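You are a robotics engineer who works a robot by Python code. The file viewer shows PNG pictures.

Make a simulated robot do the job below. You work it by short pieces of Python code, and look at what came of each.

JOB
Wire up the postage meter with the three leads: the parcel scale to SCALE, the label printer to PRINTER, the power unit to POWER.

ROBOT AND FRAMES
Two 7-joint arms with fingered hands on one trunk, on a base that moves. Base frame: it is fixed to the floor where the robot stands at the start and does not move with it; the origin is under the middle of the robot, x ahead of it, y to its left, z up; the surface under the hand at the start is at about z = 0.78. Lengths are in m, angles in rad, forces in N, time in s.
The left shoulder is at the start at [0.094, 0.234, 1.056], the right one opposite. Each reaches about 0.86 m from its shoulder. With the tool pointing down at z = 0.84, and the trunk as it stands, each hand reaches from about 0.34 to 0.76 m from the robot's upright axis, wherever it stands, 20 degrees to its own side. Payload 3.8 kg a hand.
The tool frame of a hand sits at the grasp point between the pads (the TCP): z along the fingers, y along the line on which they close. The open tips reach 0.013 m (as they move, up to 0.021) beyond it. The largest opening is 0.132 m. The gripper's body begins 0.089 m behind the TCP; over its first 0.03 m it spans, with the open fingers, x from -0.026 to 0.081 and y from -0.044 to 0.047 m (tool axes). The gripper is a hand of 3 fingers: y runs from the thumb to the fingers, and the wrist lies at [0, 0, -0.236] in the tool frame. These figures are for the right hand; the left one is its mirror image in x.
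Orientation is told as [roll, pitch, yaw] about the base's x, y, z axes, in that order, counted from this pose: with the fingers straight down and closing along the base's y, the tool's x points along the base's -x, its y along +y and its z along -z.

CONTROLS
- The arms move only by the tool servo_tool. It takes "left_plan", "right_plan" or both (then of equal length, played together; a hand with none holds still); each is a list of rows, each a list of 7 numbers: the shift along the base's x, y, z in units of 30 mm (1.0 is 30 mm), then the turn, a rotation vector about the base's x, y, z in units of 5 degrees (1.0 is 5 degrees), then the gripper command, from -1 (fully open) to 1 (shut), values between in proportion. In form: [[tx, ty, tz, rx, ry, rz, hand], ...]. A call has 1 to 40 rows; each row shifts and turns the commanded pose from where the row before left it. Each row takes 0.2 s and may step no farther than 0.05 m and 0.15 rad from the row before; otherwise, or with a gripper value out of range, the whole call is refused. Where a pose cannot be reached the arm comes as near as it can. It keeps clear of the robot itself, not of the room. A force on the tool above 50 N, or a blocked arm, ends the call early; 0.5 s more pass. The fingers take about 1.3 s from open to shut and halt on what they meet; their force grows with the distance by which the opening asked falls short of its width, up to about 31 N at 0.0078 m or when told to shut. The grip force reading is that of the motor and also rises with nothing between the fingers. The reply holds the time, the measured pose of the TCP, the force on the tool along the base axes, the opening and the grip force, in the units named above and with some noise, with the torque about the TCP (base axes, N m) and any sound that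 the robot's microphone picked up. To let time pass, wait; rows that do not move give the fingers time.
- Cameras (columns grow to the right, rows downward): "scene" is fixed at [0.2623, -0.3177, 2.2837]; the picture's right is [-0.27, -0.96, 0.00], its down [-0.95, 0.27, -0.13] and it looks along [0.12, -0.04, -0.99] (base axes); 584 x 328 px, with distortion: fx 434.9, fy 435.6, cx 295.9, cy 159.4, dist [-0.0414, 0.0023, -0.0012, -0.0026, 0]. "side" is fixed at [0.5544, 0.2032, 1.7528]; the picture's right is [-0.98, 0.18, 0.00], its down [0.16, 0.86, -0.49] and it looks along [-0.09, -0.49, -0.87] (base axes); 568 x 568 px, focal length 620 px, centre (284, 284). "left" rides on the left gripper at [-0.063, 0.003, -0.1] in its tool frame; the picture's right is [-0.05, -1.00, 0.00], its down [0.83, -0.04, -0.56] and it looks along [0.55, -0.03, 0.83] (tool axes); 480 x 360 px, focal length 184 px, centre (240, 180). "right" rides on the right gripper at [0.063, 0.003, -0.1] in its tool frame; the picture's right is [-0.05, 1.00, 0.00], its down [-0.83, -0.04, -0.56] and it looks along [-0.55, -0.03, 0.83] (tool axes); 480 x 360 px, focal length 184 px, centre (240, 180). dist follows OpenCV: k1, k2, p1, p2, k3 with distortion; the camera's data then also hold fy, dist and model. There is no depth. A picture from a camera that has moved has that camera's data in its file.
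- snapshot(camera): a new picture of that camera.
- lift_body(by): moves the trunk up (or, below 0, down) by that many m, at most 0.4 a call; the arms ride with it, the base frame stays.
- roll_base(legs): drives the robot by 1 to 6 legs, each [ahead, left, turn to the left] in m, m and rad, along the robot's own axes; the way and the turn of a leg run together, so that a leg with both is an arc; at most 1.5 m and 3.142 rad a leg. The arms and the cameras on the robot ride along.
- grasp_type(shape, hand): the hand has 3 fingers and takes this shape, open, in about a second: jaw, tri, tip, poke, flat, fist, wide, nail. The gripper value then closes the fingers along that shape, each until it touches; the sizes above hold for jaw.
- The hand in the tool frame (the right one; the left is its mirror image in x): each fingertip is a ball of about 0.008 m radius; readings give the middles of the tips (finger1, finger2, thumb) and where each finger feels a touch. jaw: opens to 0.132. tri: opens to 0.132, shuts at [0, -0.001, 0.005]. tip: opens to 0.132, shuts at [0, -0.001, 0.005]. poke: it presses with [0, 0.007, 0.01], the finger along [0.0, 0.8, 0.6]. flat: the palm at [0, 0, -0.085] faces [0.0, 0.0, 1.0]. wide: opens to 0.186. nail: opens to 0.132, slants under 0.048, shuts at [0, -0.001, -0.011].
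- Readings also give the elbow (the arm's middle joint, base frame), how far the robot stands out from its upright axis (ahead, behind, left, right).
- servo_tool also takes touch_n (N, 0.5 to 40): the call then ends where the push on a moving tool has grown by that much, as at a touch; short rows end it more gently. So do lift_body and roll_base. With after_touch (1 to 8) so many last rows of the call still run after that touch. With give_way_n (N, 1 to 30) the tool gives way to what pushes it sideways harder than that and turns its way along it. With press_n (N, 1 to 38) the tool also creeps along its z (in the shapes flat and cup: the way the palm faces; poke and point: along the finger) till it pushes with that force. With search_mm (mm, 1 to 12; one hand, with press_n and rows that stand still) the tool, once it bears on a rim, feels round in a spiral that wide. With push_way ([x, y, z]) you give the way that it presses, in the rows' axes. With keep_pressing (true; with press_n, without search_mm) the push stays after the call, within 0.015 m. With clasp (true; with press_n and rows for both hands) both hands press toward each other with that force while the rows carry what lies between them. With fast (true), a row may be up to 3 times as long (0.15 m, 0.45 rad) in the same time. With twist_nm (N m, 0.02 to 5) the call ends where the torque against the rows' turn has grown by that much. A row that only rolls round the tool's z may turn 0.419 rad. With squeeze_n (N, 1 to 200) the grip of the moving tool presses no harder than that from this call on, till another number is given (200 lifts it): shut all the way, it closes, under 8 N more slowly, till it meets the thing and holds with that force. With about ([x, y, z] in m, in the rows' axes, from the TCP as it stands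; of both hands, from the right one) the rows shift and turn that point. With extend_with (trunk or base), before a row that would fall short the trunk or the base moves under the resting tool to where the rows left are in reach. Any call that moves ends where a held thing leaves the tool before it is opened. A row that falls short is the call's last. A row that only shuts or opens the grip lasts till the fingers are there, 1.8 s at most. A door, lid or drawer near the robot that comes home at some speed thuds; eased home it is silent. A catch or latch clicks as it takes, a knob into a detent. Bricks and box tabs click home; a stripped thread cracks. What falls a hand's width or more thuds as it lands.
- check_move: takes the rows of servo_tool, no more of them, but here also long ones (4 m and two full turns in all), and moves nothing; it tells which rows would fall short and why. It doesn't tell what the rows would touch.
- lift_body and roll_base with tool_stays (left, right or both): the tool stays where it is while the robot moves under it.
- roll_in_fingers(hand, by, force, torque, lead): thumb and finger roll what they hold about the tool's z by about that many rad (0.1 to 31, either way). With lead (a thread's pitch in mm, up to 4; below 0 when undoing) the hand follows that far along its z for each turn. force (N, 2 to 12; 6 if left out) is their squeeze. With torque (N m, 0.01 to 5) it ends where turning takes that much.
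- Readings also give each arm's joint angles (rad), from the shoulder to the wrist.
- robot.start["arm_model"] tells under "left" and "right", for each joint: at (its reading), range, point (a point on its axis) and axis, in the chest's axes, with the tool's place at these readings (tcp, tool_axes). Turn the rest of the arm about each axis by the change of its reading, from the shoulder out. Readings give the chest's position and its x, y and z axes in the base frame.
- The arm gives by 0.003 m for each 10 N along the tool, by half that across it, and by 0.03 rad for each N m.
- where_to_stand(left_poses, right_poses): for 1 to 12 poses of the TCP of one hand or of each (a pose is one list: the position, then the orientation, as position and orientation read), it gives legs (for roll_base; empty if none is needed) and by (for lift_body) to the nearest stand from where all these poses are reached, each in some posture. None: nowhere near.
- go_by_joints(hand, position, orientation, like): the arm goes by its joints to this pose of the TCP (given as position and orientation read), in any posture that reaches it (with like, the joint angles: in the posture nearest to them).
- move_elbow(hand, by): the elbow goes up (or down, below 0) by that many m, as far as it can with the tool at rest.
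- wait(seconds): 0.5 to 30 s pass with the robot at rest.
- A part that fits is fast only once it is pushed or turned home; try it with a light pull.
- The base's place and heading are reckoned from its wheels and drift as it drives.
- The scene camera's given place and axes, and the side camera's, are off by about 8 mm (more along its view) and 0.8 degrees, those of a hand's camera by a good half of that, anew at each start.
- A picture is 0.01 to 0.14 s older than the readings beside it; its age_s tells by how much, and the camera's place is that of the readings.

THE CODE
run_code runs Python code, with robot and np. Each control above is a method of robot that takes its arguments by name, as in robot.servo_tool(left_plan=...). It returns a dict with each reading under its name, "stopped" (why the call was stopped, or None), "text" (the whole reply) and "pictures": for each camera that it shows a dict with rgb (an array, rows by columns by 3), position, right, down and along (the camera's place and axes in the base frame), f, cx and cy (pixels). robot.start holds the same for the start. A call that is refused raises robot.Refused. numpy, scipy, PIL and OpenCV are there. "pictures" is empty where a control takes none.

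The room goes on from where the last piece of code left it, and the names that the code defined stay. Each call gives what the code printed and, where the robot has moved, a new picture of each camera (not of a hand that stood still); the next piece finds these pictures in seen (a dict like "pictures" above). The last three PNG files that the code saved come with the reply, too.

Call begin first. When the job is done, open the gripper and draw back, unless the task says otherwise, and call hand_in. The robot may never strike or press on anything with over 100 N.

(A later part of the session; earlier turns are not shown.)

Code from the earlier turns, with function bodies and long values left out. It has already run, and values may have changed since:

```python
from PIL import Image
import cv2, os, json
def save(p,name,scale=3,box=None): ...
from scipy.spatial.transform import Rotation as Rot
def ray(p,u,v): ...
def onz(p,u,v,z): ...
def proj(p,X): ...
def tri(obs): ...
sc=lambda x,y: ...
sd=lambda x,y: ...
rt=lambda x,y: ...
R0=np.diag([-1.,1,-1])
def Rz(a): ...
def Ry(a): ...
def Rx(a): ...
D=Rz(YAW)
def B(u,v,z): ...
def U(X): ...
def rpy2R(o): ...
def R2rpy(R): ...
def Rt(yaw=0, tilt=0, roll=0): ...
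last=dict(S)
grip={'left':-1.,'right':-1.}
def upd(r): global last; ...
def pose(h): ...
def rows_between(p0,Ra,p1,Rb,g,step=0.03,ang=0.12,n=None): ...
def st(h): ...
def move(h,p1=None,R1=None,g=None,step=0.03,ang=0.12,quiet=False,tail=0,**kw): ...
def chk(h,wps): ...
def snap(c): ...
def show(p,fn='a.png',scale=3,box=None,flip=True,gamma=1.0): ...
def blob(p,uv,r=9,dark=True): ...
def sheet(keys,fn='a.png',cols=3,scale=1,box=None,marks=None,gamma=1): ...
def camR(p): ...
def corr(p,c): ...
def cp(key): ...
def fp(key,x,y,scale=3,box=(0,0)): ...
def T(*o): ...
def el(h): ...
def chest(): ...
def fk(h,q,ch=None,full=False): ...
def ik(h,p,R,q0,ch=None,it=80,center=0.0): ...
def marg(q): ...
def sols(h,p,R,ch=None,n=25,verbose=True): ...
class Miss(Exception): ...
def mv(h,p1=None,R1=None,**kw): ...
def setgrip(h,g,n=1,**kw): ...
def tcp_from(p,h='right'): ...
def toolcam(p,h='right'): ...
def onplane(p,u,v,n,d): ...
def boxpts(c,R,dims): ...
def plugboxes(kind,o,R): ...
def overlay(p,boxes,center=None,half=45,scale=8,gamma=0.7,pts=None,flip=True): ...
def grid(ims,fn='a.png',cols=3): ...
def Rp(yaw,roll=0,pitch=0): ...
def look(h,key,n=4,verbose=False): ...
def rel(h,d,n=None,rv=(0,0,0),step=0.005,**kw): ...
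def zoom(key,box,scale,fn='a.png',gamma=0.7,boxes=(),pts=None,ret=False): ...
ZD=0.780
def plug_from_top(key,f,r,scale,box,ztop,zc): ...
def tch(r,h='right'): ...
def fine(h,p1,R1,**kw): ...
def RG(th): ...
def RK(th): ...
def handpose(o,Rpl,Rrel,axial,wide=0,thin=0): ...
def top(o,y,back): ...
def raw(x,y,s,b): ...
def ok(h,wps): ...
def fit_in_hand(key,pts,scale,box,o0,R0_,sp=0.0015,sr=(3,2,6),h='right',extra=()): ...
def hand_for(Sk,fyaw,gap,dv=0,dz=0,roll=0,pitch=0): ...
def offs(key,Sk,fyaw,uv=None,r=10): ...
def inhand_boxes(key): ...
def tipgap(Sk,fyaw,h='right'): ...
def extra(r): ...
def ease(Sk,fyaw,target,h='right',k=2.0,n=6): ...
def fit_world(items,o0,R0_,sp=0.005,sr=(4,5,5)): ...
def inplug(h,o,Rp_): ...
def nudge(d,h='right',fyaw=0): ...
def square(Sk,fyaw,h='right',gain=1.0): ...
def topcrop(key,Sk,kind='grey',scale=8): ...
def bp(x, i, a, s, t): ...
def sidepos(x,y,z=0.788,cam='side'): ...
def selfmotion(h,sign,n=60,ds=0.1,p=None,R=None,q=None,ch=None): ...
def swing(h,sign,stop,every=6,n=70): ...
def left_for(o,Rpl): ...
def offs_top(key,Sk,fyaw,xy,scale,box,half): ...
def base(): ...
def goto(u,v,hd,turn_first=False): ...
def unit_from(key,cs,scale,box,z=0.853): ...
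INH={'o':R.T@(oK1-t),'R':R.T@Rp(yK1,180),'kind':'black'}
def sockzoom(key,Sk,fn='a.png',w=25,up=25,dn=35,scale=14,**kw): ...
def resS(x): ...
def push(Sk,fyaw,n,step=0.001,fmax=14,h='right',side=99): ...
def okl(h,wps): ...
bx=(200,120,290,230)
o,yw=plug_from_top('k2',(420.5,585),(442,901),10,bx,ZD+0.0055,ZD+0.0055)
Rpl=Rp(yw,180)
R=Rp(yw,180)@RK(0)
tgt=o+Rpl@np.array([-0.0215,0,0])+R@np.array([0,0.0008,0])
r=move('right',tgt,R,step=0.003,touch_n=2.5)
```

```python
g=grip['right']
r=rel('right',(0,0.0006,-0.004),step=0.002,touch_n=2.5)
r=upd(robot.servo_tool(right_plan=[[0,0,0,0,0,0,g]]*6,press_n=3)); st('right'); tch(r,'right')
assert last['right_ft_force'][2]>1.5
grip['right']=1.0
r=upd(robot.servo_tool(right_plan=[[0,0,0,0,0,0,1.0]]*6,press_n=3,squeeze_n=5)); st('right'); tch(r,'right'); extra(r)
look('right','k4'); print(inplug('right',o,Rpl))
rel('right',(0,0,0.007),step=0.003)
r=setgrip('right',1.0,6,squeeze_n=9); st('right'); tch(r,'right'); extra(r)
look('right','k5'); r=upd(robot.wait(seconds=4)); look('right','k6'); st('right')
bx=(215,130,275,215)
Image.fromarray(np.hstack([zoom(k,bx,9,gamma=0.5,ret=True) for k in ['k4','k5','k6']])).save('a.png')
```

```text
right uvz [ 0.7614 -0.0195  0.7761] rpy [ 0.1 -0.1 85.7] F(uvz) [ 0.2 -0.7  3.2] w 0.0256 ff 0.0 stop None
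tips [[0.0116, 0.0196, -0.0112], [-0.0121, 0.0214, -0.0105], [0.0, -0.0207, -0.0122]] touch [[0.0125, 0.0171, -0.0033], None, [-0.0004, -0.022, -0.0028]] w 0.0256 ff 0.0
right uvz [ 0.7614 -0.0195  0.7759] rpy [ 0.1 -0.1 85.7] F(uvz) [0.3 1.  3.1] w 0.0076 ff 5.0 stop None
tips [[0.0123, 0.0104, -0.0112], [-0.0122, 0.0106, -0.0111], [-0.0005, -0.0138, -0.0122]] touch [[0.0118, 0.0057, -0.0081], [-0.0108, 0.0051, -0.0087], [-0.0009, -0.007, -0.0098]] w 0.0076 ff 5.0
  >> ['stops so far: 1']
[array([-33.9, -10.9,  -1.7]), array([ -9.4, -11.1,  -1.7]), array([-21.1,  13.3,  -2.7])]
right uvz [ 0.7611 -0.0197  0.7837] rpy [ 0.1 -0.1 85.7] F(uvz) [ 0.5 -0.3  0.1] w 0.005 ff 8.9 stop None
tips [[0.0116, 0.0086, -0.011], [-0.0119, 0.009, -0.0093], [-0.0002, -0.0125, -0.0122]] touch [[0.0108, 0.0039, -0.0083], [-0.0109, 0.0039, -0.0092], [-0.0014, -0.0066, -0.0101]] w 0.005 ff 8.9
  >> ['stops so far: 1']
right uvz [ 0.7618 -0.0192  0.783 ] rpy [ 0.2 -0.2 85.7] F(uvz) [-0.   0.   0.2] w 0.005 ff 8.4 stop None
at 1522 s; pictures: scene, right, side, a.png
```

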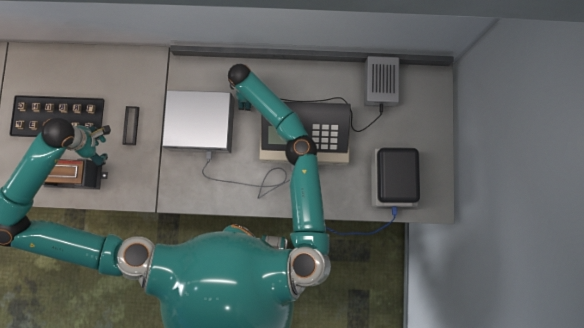

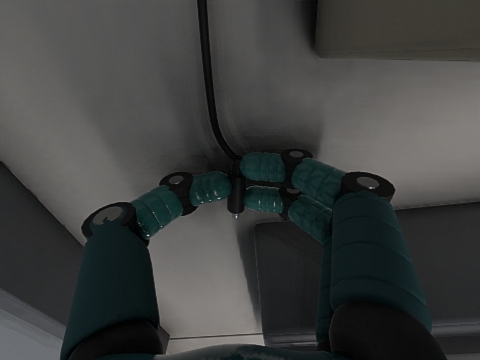

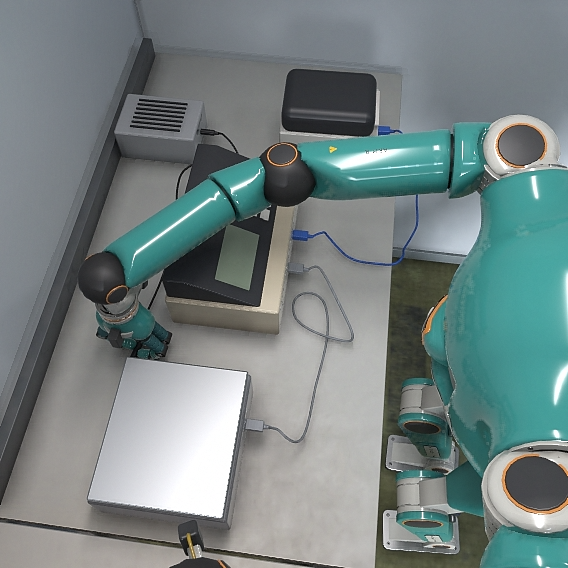

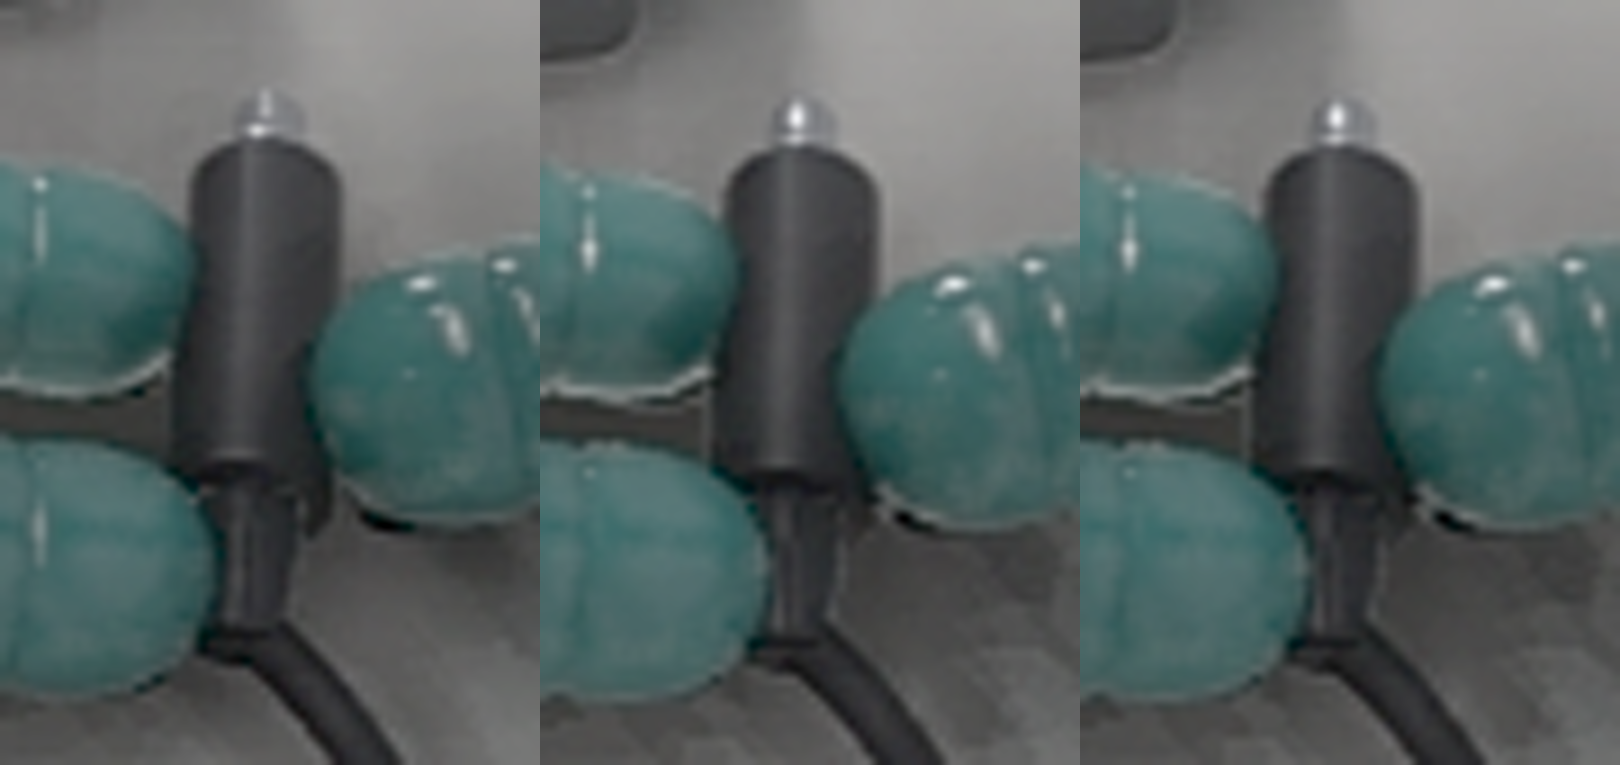

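```python
r=rel('right',(0.004,-0.005,0.167),step=0.008,touch_n=3); st('right'); extra(r)
assert not r['stopped']
r=move('right',B(0.772,-0.22,0.95),Rt(72),step=0.012,ang=0.04); el('right'); extra(r); tch(r,'right')
```

```text
right uvz [ 0.7644 -0.0248  0.949 ] rpy [ 0.1 -0.2 85.7] F(uvz) [ 0.9 -0.   0.3] w 0.005 ff 9.2 stop None
  >> ['stops so far: 1']
right uvz [ 0.7735 -0.2211  0.9522] rpy [-0.2 -0.1 72.2] F(uvz) [ 0.8  0.5 -0.5] w 0.005 ff 8.9 stop None
right elbow [ 0.5193 -0.3644  1.1258] [2.011, 0.911, -1.147, 1.056, 1.587, -1.78, -2.218]
  >> ['stops so far: 1']
tips [[0.0116, 0.0086, -0.011], [-0.0119, 0.009, -0.0093], [-0.0002, -0.0125, -0.0122]] touch [[0.0119, 0.0029, -0.0088], [-0.0109, 0.004, -0.0088], [-0.0014, -0.007, -0.0098]] w 0.005 ff 8.9
at 1533 s; pictures: scene, right, side
```

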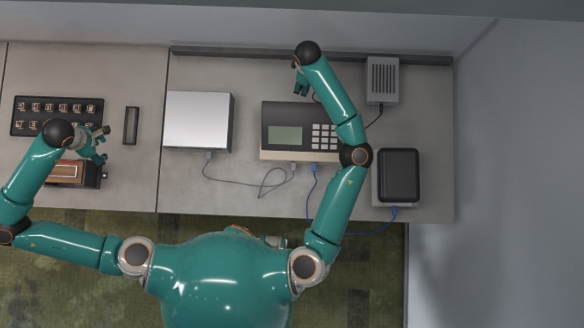

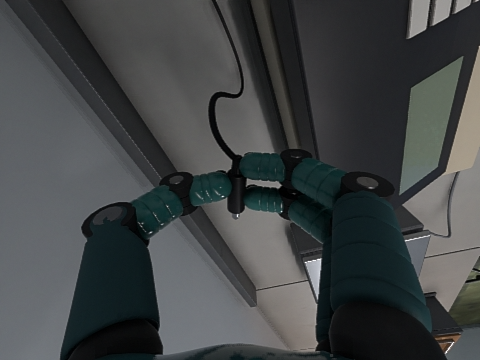

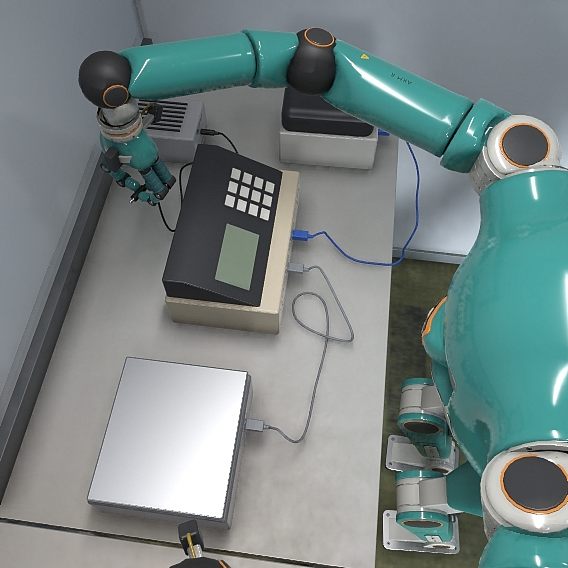

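```python
r=move('right',B(0.765,-0.40,0.975),Rt(58),step=0.012,ang=0.04); el('right'); extra(r); tch(r,'right')
assert not r['stopped']
r=move('right',B(0.68,-0.43,0.975),Rt(55),step=0.010,ang=0.04); el('right'); extra(r); tch(r,'right')
p=snap('right'); a=(255*(p['rgb'][::-1,::-1]/255.)**0.6).astype(np.uint8); Image.fromarray(cv2.resize(a,None,fx=2,fy=2,interpolation=cv2.INTER_CUBIC)).save('a.png')
```

```text
right uvz [ 0.7636 -0.4022  0.9742] rpy [ 0.   0.  58.2] F(uvz) [ 0.1 -0.3  0.7] w 0.005 ff 8.8 stop None
right elbow [ 0.4766 -0.4382  1.1374] [1.953, 1.169, -1.129, 0.934, 1.571, -1.817, -2.356]
  >> ['stops so far: 1']
tips [[0.0116, 0.0086, -0.011], [-0.0119, 0.009, -0.0093], [-0.0002, -0.0125, -0.0122]] touch [[0.0109, 0.0036, -0.0096], [-0.011, 0.0036, -0.0086], [-0.0011, -0.0076, -0.01]] w 0.005 ff 8.8
right uvz [ 0.6804 -0.4285  0.9743] rpy [ 0.2  0.3 55. ] F(uvz) [-0.1 -1.4 -1.2] w 0.0049 ff 9.4 stop None
right elbow [ 0.4036 -0.5077  1.1399] [1.81, 1.47, -1.042, 1.388, 1.691, -1.808, -2.142]
  >> ['stops so far: 1']
tips [[0.0116, 0.0086, -0.011], [-0.0119, 0.009, -0.0093], [-0.0002, -0.0125, -0.0122]] touch [[0.0109, 0.0029, -0.0087], [-0.0112, 0.0036, -0.0089], [-0.001, -0.0068, -0.0098]] w 0.0049 ff 9.4
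at 1539 s; pictures: scene, right, side, a.png
```

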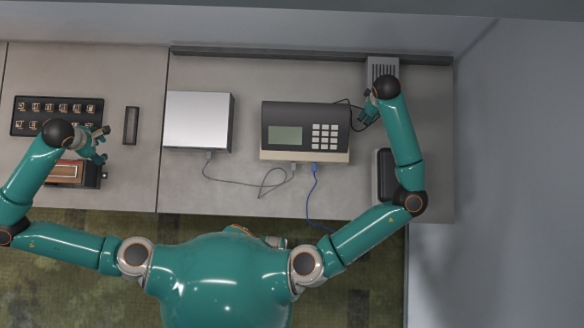

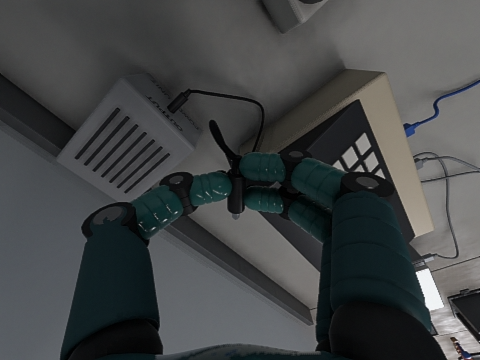

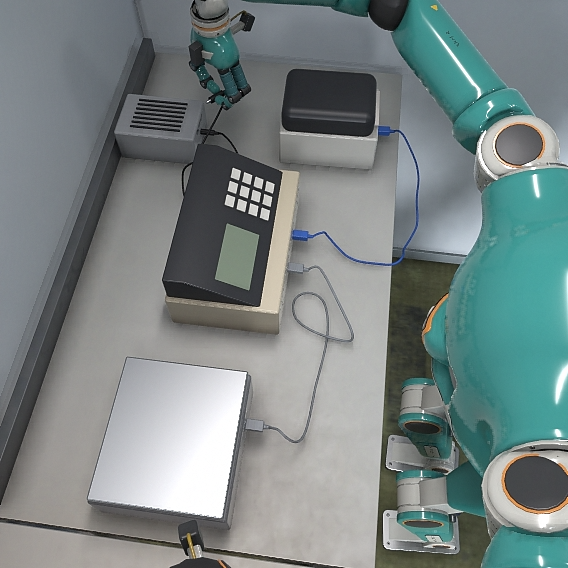

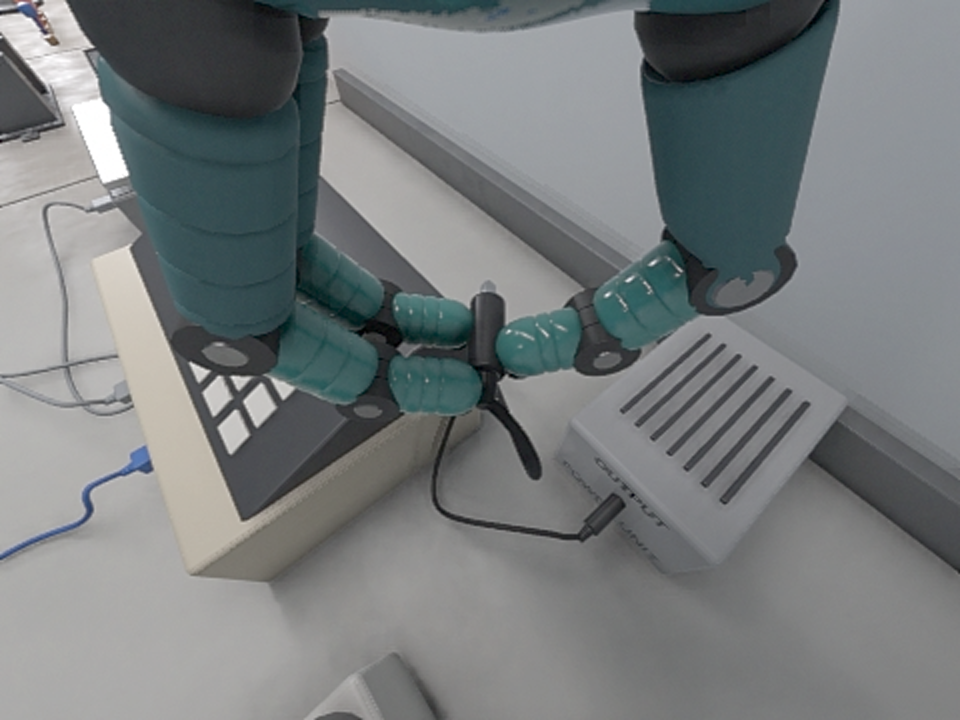

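```python
r=move('right',B(0.58,-0.44,0.975),Rt(52),step=0.005,ang=0.04,touch_n=2.5); el('right'); extra(r); tch(r,'right')
def big(h='right',fn='a.png',g=0.6):
    p=snap(h); a=(255*(p['rgb'][::-1,::-1]/255.)**g).astype(np.uint8); Image.fromarray(cv2.resize(a,None,fx=2,fy=2,interpolation=cv2.INTER_CUBIC)).save(fn)
def sidecrop(box=(100,30,420,290),s=3,fn='b.png',cam='side'):
    a=snap(cam)['rgb'][box[1]:box[3],box[0]:box[2]]; Image.fromarray(cv2.resize(np.ascontiguousarray(a),None,fx=s,fy=s,interpolation=cv2.INTER_CUBIC)).save(fn)
big(); sidecrop()
```

```text
right uvz [ 0.5809 -0.4383  0.9761] rpy [-0.1 -0.4 52. ] F(uvz) [-0.5  0.4  0.4] w 0.0049 ff 8.7 stop None
right elbow [ 0.3068 -0.5503  1.1635] [1.67, 1.81, -0.979, 1.812, 1.859, -1.693, -1.99]
  >> ['stops so far: 1']
tips [[0.0116, 0.0086, -0.011], [-0.0119, 0.009, -0.0093], [-0.0002, -0.0125, -0.0122]] touch [[0.0106, 0.0034, -0.0086], [-0.0104, 0.0045, -0.0083], [-0.0009, -0.0063, -0.0102]] w 0.0049 ff 8.7
at 1545 s; pictures: scene, right, side, a.png, b.png
```

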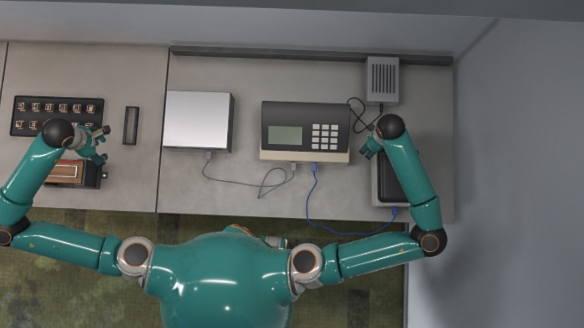

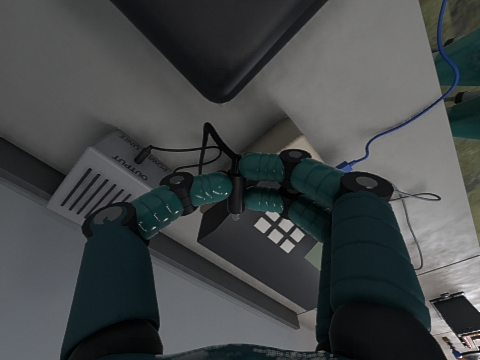

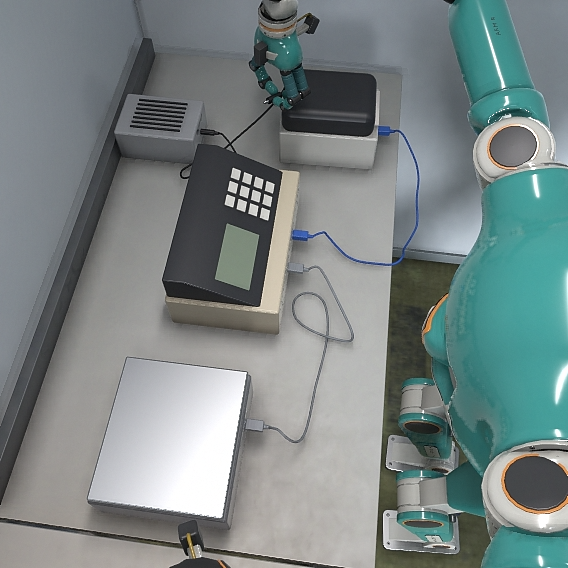

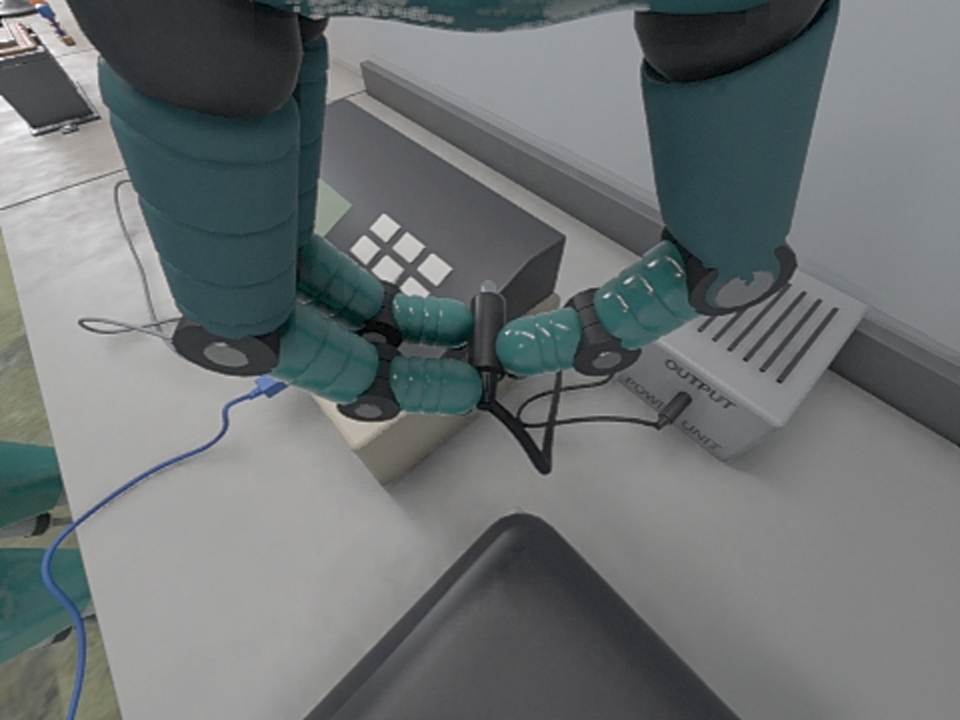

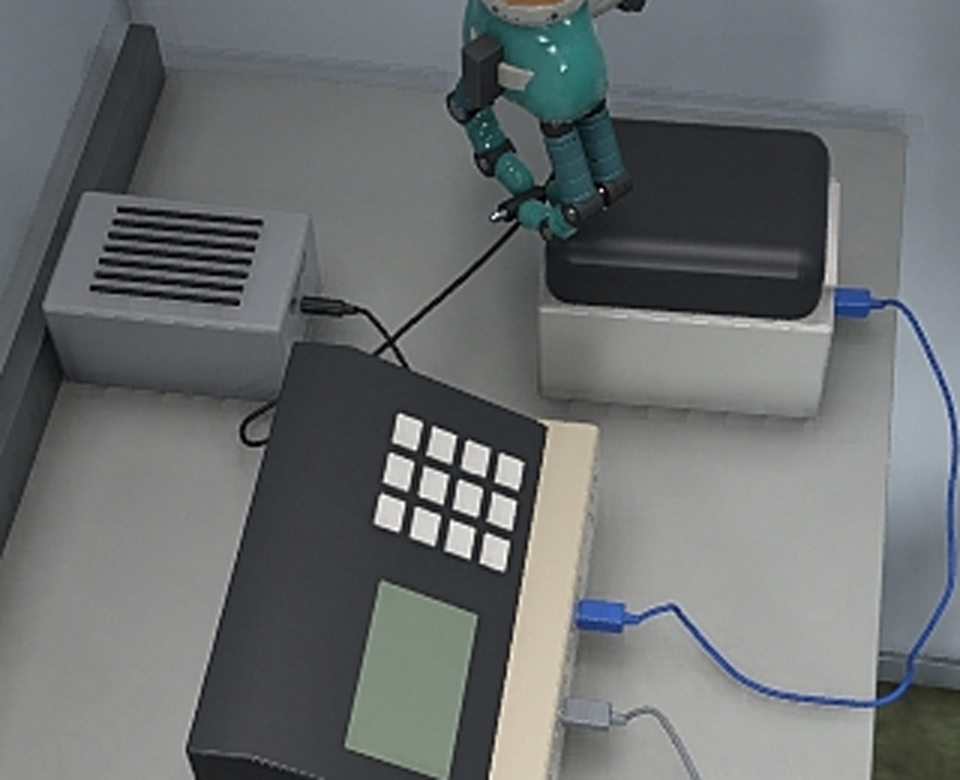

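```python
r=move('right',B(0.46,-0.41,0.96),Rt(45),step=0.005,ang=0.04,touch_n=2.5); el('right'); extra(r); tch(r,'right')
assert not r['stopped']
r=move('right',B(0.45,-0.37,0.90),Rt(28),step=0.005,ang=0.03,touch_n=2.5); el('right'); extra(r); tch(r,'right')
big(); sidecrop()
```

```text
right uvz [ 0.4598 -0.41    0.9594] rpy [-0.1  0.3 44.8] F(uvz) [ 0.8 -0.6 -0.9] w 0.0045 ff 9.4 stop None
right elbow [ 0.199  -0.5526  1.1969] [1.723, 2.171, -1.072, 2.286, 2.002, -1.534, -1.756]
  >> ['stops so far: 1']
tips [[0.0123, 0.0081, -0.0107], [-0.0119, 0.009, -0.0093], [-0.0002, -0.0125, -0.0122]] touch [[0.0111, 0.0026, -0.0077], [-0.0111, 0.0034, -0.0096], [-0.0017, -0.007, -0.0105]] w 0.0045 ff 9.4
right uvz [ 0.449  -0.3705  0.9   ] rpy [ 0.   0.1 28.1] F(uvz) [ 0.8  0.5 -0.2] w 0.0045 ff 9.5 stop None
right elbow [ 0.2219 -0.5526  1.1915] [1.616, 2.107, -1.11, 2.447, 1.874, -1.356, -1.283]
  >> ['stops so far: 1']
tips [[0.0123, 0.0081, -0.0107], [-0.0119, 0.009, -0.0093], [-0.0002, -0.0125, -0.0122]] touch [[0.0114, 0.0029, -0.0069], [-0.0108, 0.004, -0.0096], [-0.0007, -0.0062, -0.0102]] w 0.0045 ff 9.5
at 1554 s; pictures: scene, right, side, a.png, b.png
```

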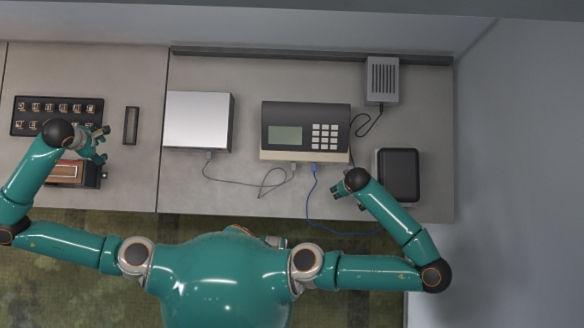

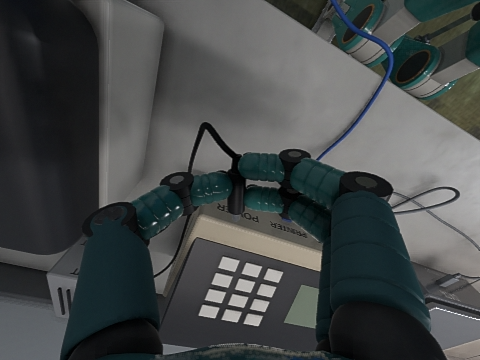

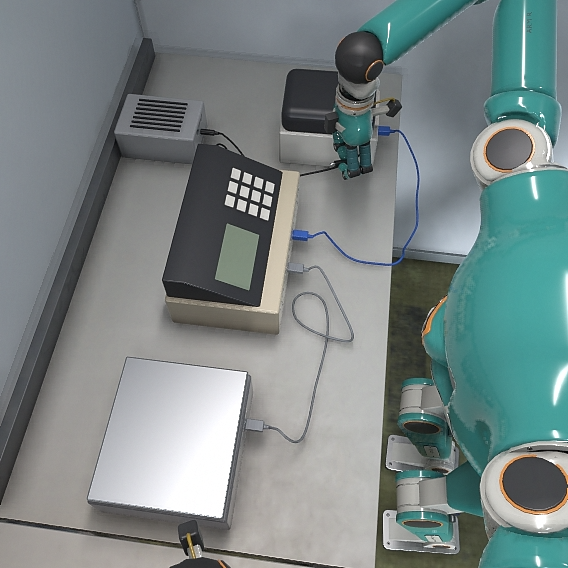

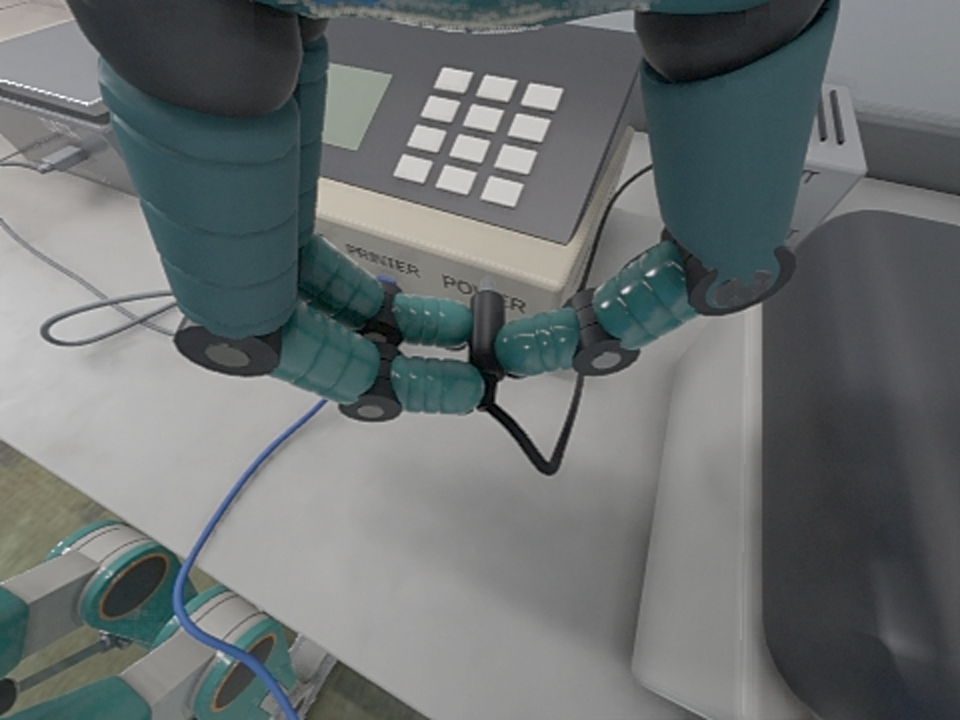

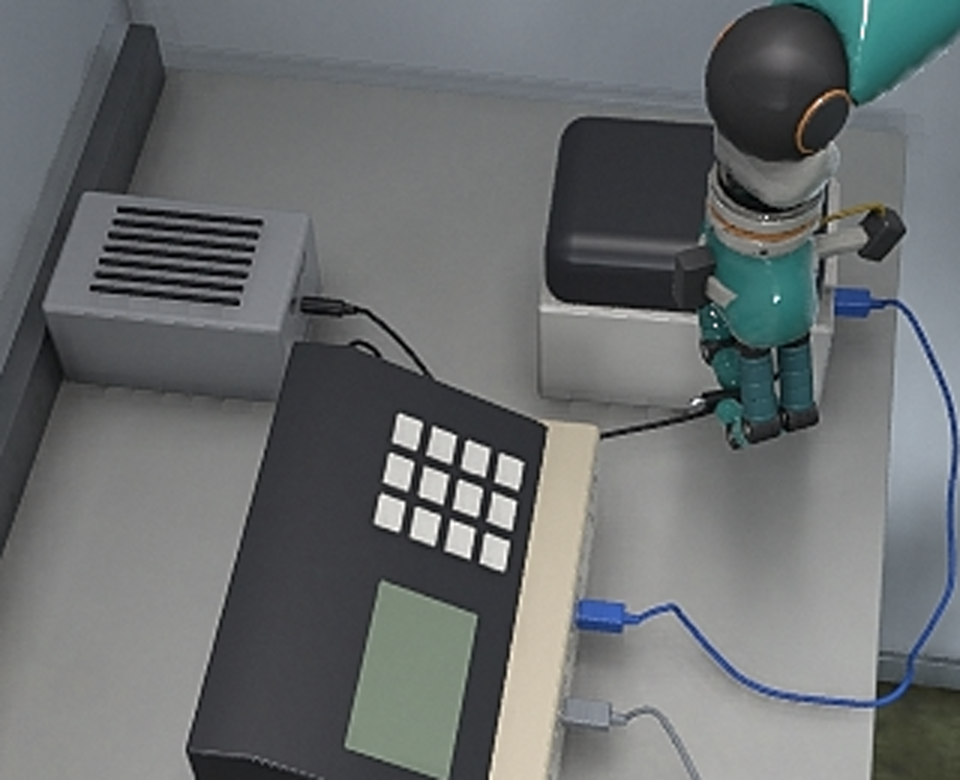

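```python
r=move('right',B(0.468,-0.34,0.85),Rt(6),step=0.005,ang=0.03,touch_n=2.5); el('right'); extra(r); tch(r,'right')
assert not r['stopped']
look('right','m1')
r=move('right',B(0.470,-0.338,0.813),Rt(5),step=0.004,ang=0.03,touch_n=2.5); el('right'); extra(r)
look('right','m2')
Image.fromarray(np.hstack([zoom(k,(150,60,330,240),4,gamma=0.6,ret=True) for k in ['m1','m2']])).save('a.png')
```

```text
right uvz [ 0.4682 -0.3384  0.8509] rpy [ 0.2 -0.2  6. ] F(uvz) [ 0.8  0.1 -1. ] w 0.004 ff 8.8 stop None
right elbow [ 0.2768 -0.5597  1.1668] [1.52, 1.915, -1.133, 2.452, 1.696, -1.29, -0.719]
  >> ['stops so far: 1']
tips [[0.0123, 0.0081, -0.0107], [-0.0119, 0.009, -0.0093], [0.0004, -0.0114, -0.0126]] touch [[0.0109, 0.0023, -0.0073], [-0.0117, 0.0038, -0.0082], [-0.001, -0.0061, -0.0087]] w 0.004 ff 8.8
right uvz [ 0.4701 -0.3395  0.8133] rpy [-0.2 -0.1  5.2] F(uvz) [-0.1  0.4  0. ] w 0.004 ff 9.7 stop None
right elbow [ 0.2937 -0.5584  1.1519] [1.442, 1.859, -1.178, 2.443, 1.569, -1.232, -0.66]
  >> ['stops so far: 1']
at 1565 s; pictures: scene, right, side, a.png
```

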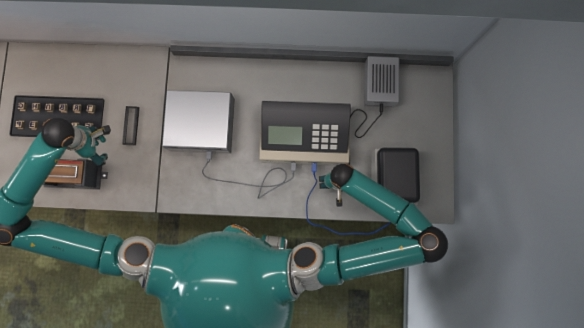

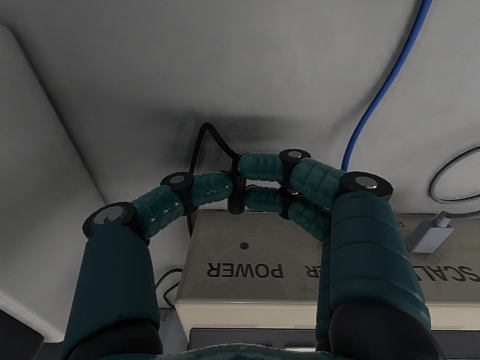

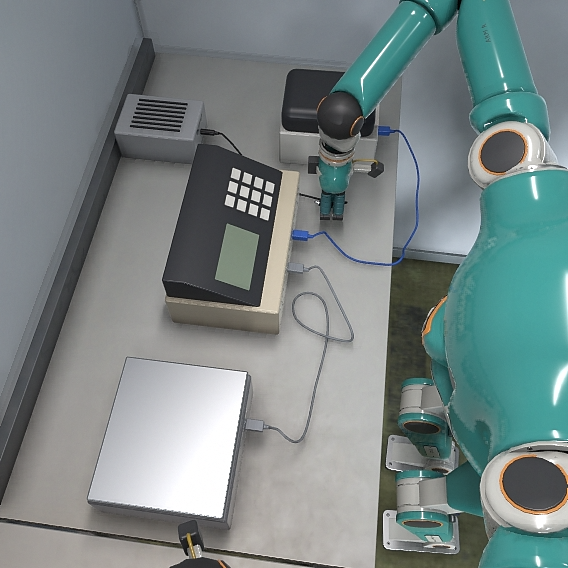

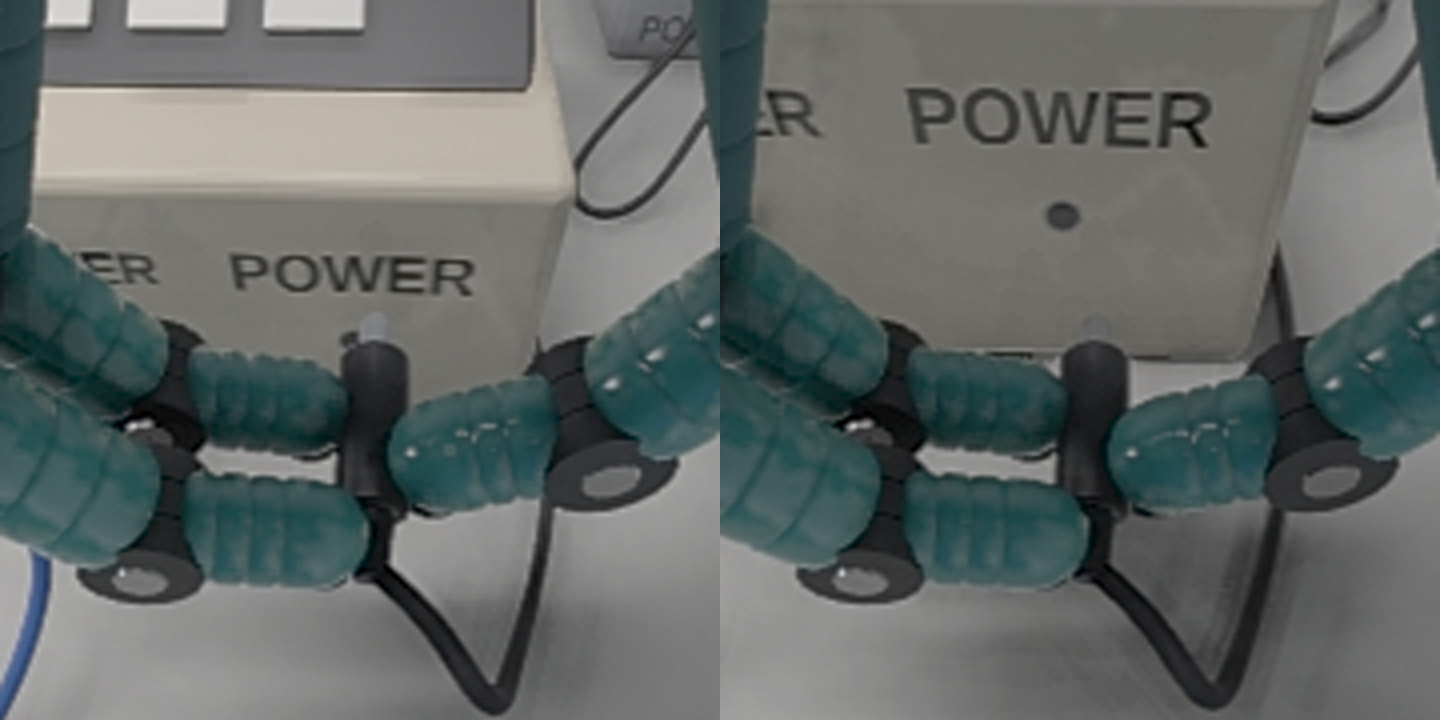

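```python
bx=(150,60,330,240)
p=cp('m2'); uv=blob(p,raw(1062-720,216,4,bx),7); print(uv)
Sw=onz(p,uv[0],uv[1],0.822); print('by height',U(Sw))
X,e=tri([fp('m1',351,340,4,bx),(p,uv[0],uv[1])]); print('tri',U(X),e)
for nm,(a,b) in dict(P=((232,255),(908-720,90)),R=((472,296),(1209-720,148))).items():
    X,e=tri([fp('m1',*a,4,bx),fp('m2',*b,4,bx)]); print(nm,U(X),e)
a=onz(*fp('m1',50,192,4,bx),0.862); b=onz(*fp('m1',550,197,4,bx),0.862); print(U(a),U(b),np.degrees(np.arctan2(-(U(a)-U(b))[0],(U(a)-U(b))[1])))
a=onz(*fp('m1',50,87,4,bx),0.866); b=onz(*fp('m1',525,92,4,bx),0.866); print(U(a),U(b),np.degrees(np.arctan2(-(U(a)-U(b))[0],(U(a)-U(b))[1])))
bx2=(215,130,275,215)
Image.fromarray(np.hstack([zoom(k,bx2,9,gamma=0.5,ret=True) for k in ['k6','m1','m2']])).save('a.png')
```

```text
(np.float64(244.24928703364606), np.float64(245.89758429998614), np.float64(46.389104675740754))
by height [ 0.5303 -0.3316  0.822 ]
tri [ 0.5319 -0.331   0.8208] [0.0005, 0.0005]
P [ 0.5307 -0.3055  0.8465] [0.0, 0.0]
R [ 0.5309 -0.3582  0.8369] [0.0002, 0.0002]
[ 0.5289 -0.2719  0.862 ] [ 0.5316 -0.3701  0.862 ] 1.5636159811738803
[ 0.56   -0.2642  0.866 ] [ 0.562  -0.3666  0.866 ] 1.1423366370769457
at 1565 s; pictures: a.png
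```

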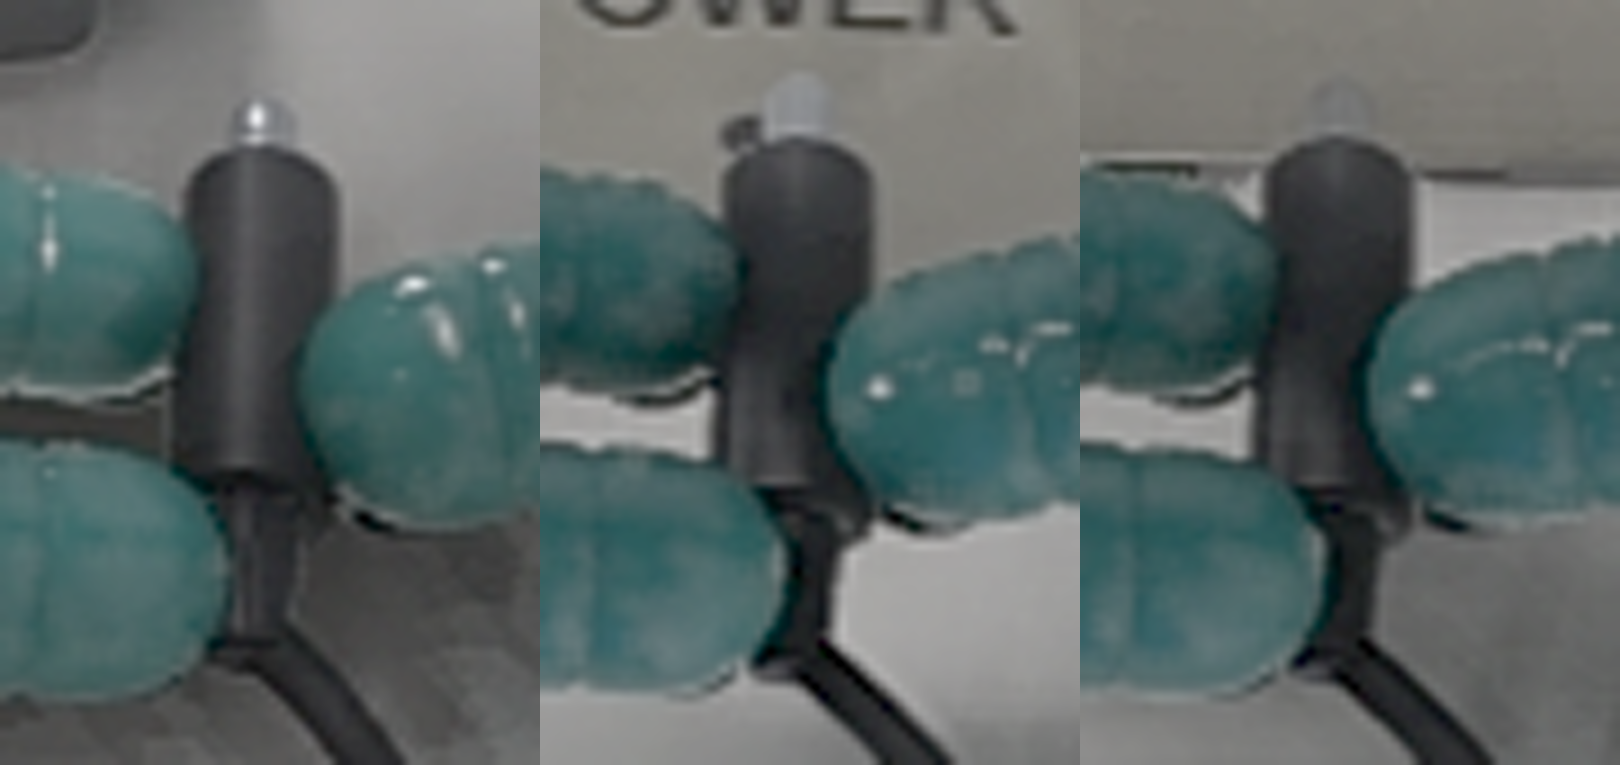

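```python
R0_=np.diag([-1.,-1,1])@Rz(np.radians(2))
o6,R6=fit_in_hand('k6',[((0,0,0),(262,197)),((-0.0372,0,0),(250,645)),((0.0065,0,0),(263,120))],9,bx2,np.array([-0.0212,-0.0018,-0.0088]),R0_,sp=0.001,sr=(1,1.5,6))
print(o6,R6.round(3))
oi,Ri=fit_in_hand('m2',[((0,0,0),(258.5,185)),((-0.0372,0,0),(245,660)),((0.0065,0,0),(260,101))],9,bx2,o6+np.array([0,0,-0.0008]),R6@Ry(np.radians(3.5)) if (R6@Ry(np.radians(3.5)))[2,0]<R6[2,0] else R6@Ry(np.radians(-3.5)),sp=0.0007,sr=(1,2,6))
print(oi,Ri.round(3),'nose-up deg',np.degrees(-np.arcsin(Ri[2,0])))
INH.update(o=oi,R=Ri)
Sw=B(0.5307,-0.3315,0.822); FW=1.2
p_,R_=hand_for(Sw,FW+1,0.004); print(U(p_),np.degrees(Rot.from_matrix(D.T@R_@R0.T).as_euler('xyz')))
```

```text
do [ 0.0004 -0.0003 -0.    ] dr [-0.   1.3  2.6] res [ 0.1  0.7 -0.   0.  -0.  -0.7]
[-0.0208 -0.0021 -0.0088] [[-0.997  0.08  -0.022]
 [-0.08  -0.997 -0.001]
 [-0.022  0.     1.   ]]
do [-0.0001  0.0002 -0.0004] dr [-0.   2.7  0.1] res [ 0.   0.6 -0.   0.1 -0.  -0.8]
[-0.0208 -0.0019 -0.01  ] [[-0.988  0.081 -0.129]
 [-0.081 -0.997 -0.01 ]
 [-0.129  0.     0.992]] nose-up deg 7.427251804978641
[ 0.4957 -0.3327  0.8148] [0.5805 7.4047 6.8982]
at 1565 s; pictures: none, as the robot has not moved
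```

```python
Rq=R6@Ry(np.radians(4.7)); print(np.degrees(-np.arcsin(Rq[2,0])))
oi,Ri=fit_in_hand('m2',[((0,0,0),(258.5,185)),((-0.0372,0,0),(245,660)),((0.0065,0,0),(260,108))],9,bx2,o6+np.array([0,0,-0.001]),Rq,sp=0.0007,sr=(1,0.5,6))
print(oi,'nose-up deg',np.degrees(-np.arcsin(Ri[2,0]))); INH.update(o=oi,R=Ri)
p_,R_=hand_for(Sw,FW+0.5,0.005,pitch=-1.0); print(U(p_),np.degrees(Rot.from_matrix(D.T@R_@R0.T).as_euler('xyz')))
r=move('right',p_,R_,step=0.004,ang=0.03,touch_n=2.5); tch(r,'right')
look('right','m3'); offs('m3',Sw,FW); tipgap(Sw,FW); b=sockzoom('m3',Sw,gamma=0.6,up=20,dn=60,scale=12); st('right')
```

```text
5.969247437570769
do [ 0.0002  0.0003 -0.0002] dr [-0.   0.2  0.1] res [ 0.   0.3 -0.   0.1 -0.  -0.5]
[-0.0206 -0.0019 -0.01  ] nose-up deg 6.122062092977022
[ 0.4952 -0.3324  0.8139] [0.3911 5.1072 6.3813]
right uvz [ 0.4959 -0.3319  0.8155] rpy [0.2 5.2 6.2] F(uvz) [-0.5  0.6 -0.6] w 0.004 ff 9.0 stop None
tips [[0.0123, 0.0081, -0.0107], [-0.0119, 0.009, -0.0093], [0.0004, -0.0114, -0.0126]] touch [[0.0126, 0.0029, -0.0067], [-0.0113, 0.0038, -0.0093], [-0.0004, -0.0064, -0.0083]] w 0.004 ff 9.0
socket seen [ 0.5307 -0.3313  0.8224] socket-tip (gap,left,up) mm [ 4.9  0.4 -0.4] plug rpy [-0.2 -1.   0.3]
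  tip in socket frame mm (depth,left,up) [-4.9 -0.3  0.8] F [-0.2 -0.2 -0.4] T [-0.02  0.01 -0.02]
(218, 114, 268, 194) 12
right uvz [ 0.4953 -0.3325  0.8145] rpy [0.2 5.1 6.2] F(uvz) [-0.2 -0.2 -0.4] w 0.004 ff 8.8 stop None
at 1569 s; pictures: scene, right, side, a.png
```

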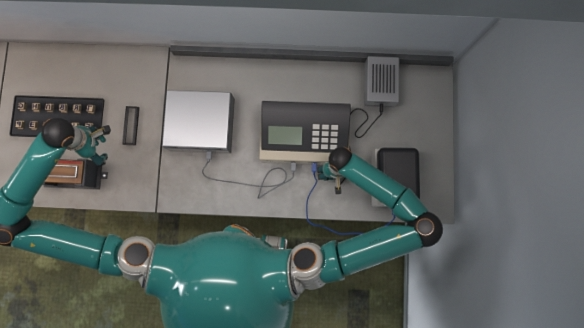

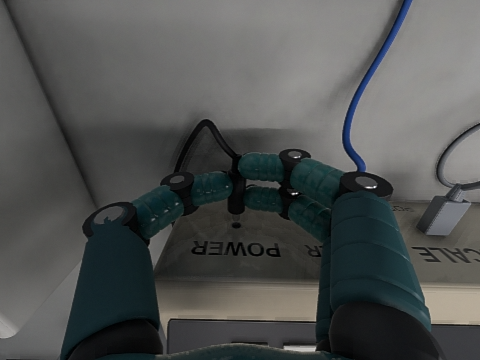

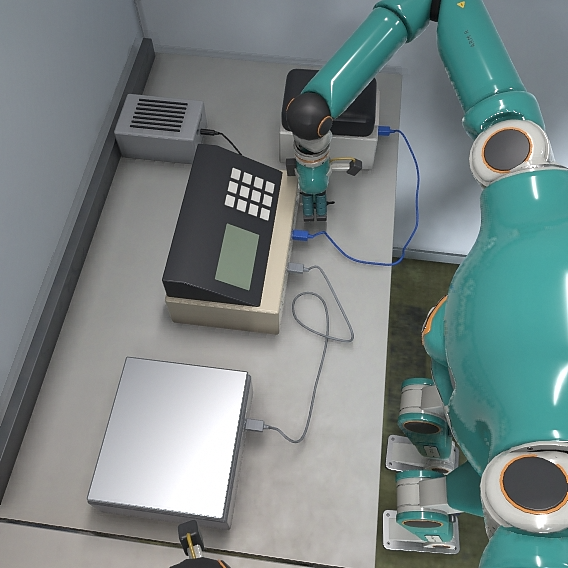

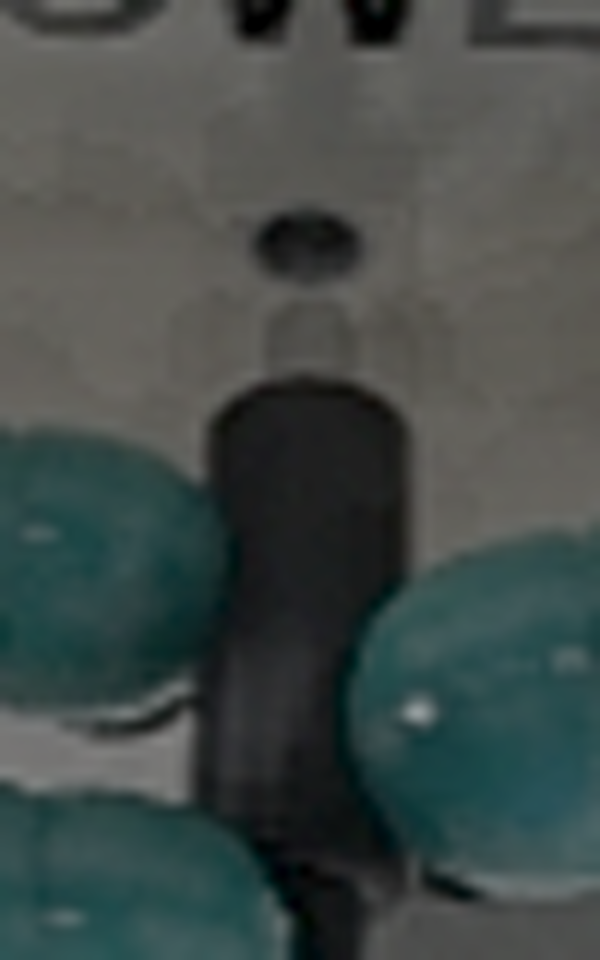

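```python
nudge([2.5,0.2,0],fyaw=FW); tipgap(Sw,FW)
r=push(Sw,FW,6,0.001,fmax=1.3,side=1.8); tch(r,'right')
look('right','m4'); tipgap(Sw,FW); b=sockzoom('m4',Sw,gamma=0.6,up=20,dn=40,scale=14); st('right')
```

```text
>> ['stops so far: 1']
  tip in socket frame mm (depth,left,up) [-2.2  0.   0.7] F [ 0.3 -0.   0.1] T [-0.02 -0.01 -0.02]
  tip in socket frame mm (depth,left,up) [-0.5 -0.1  0.4] F [ 0.1  0.1 -0.1] T [ 0.02 -0.01 -0.03]
  tip in socket frame mm (depth,left,up) [-1.   0.3  0.1] F [ 0.2 -0.4  0.3] T [ 0.01 -0.01 -0.04]
  tip in socket frame mm (depth,left,up) [ 0.8 -0.5  0.9] F [-1.7 -0.2  0.3] T [ 0.   -0.01 -0.02]
tips [[0.0117, 0.009, -0.0114], [-0.0114, 0.0099, -0.0113], [0.0004, -0.0114, -0.0126]] touch [[0.0121, 0.0025, -0.0065], [-0.0113, 0.0043, -0.0085], [-0.0016, -0.0056, -0.0088]] w 0.0037 ff 8.5
  tip in socket frame mm (depth,left,up) [ 1.2 -0.1  1.1] F [-2.3 -0.8  0.4] T [ 0.03 -0.03  0.  ]
(218, 121, 268, 181) 14
right uvz [ 0.5015 -0.3322  0.8148] rpy [0.2 5.1 6.1] F(uvz) [-2.3 -0.8  0.4] w 0.0036 ff 8.7 stop None
at 1574 s; pictures: scene, right, side, a.png
```

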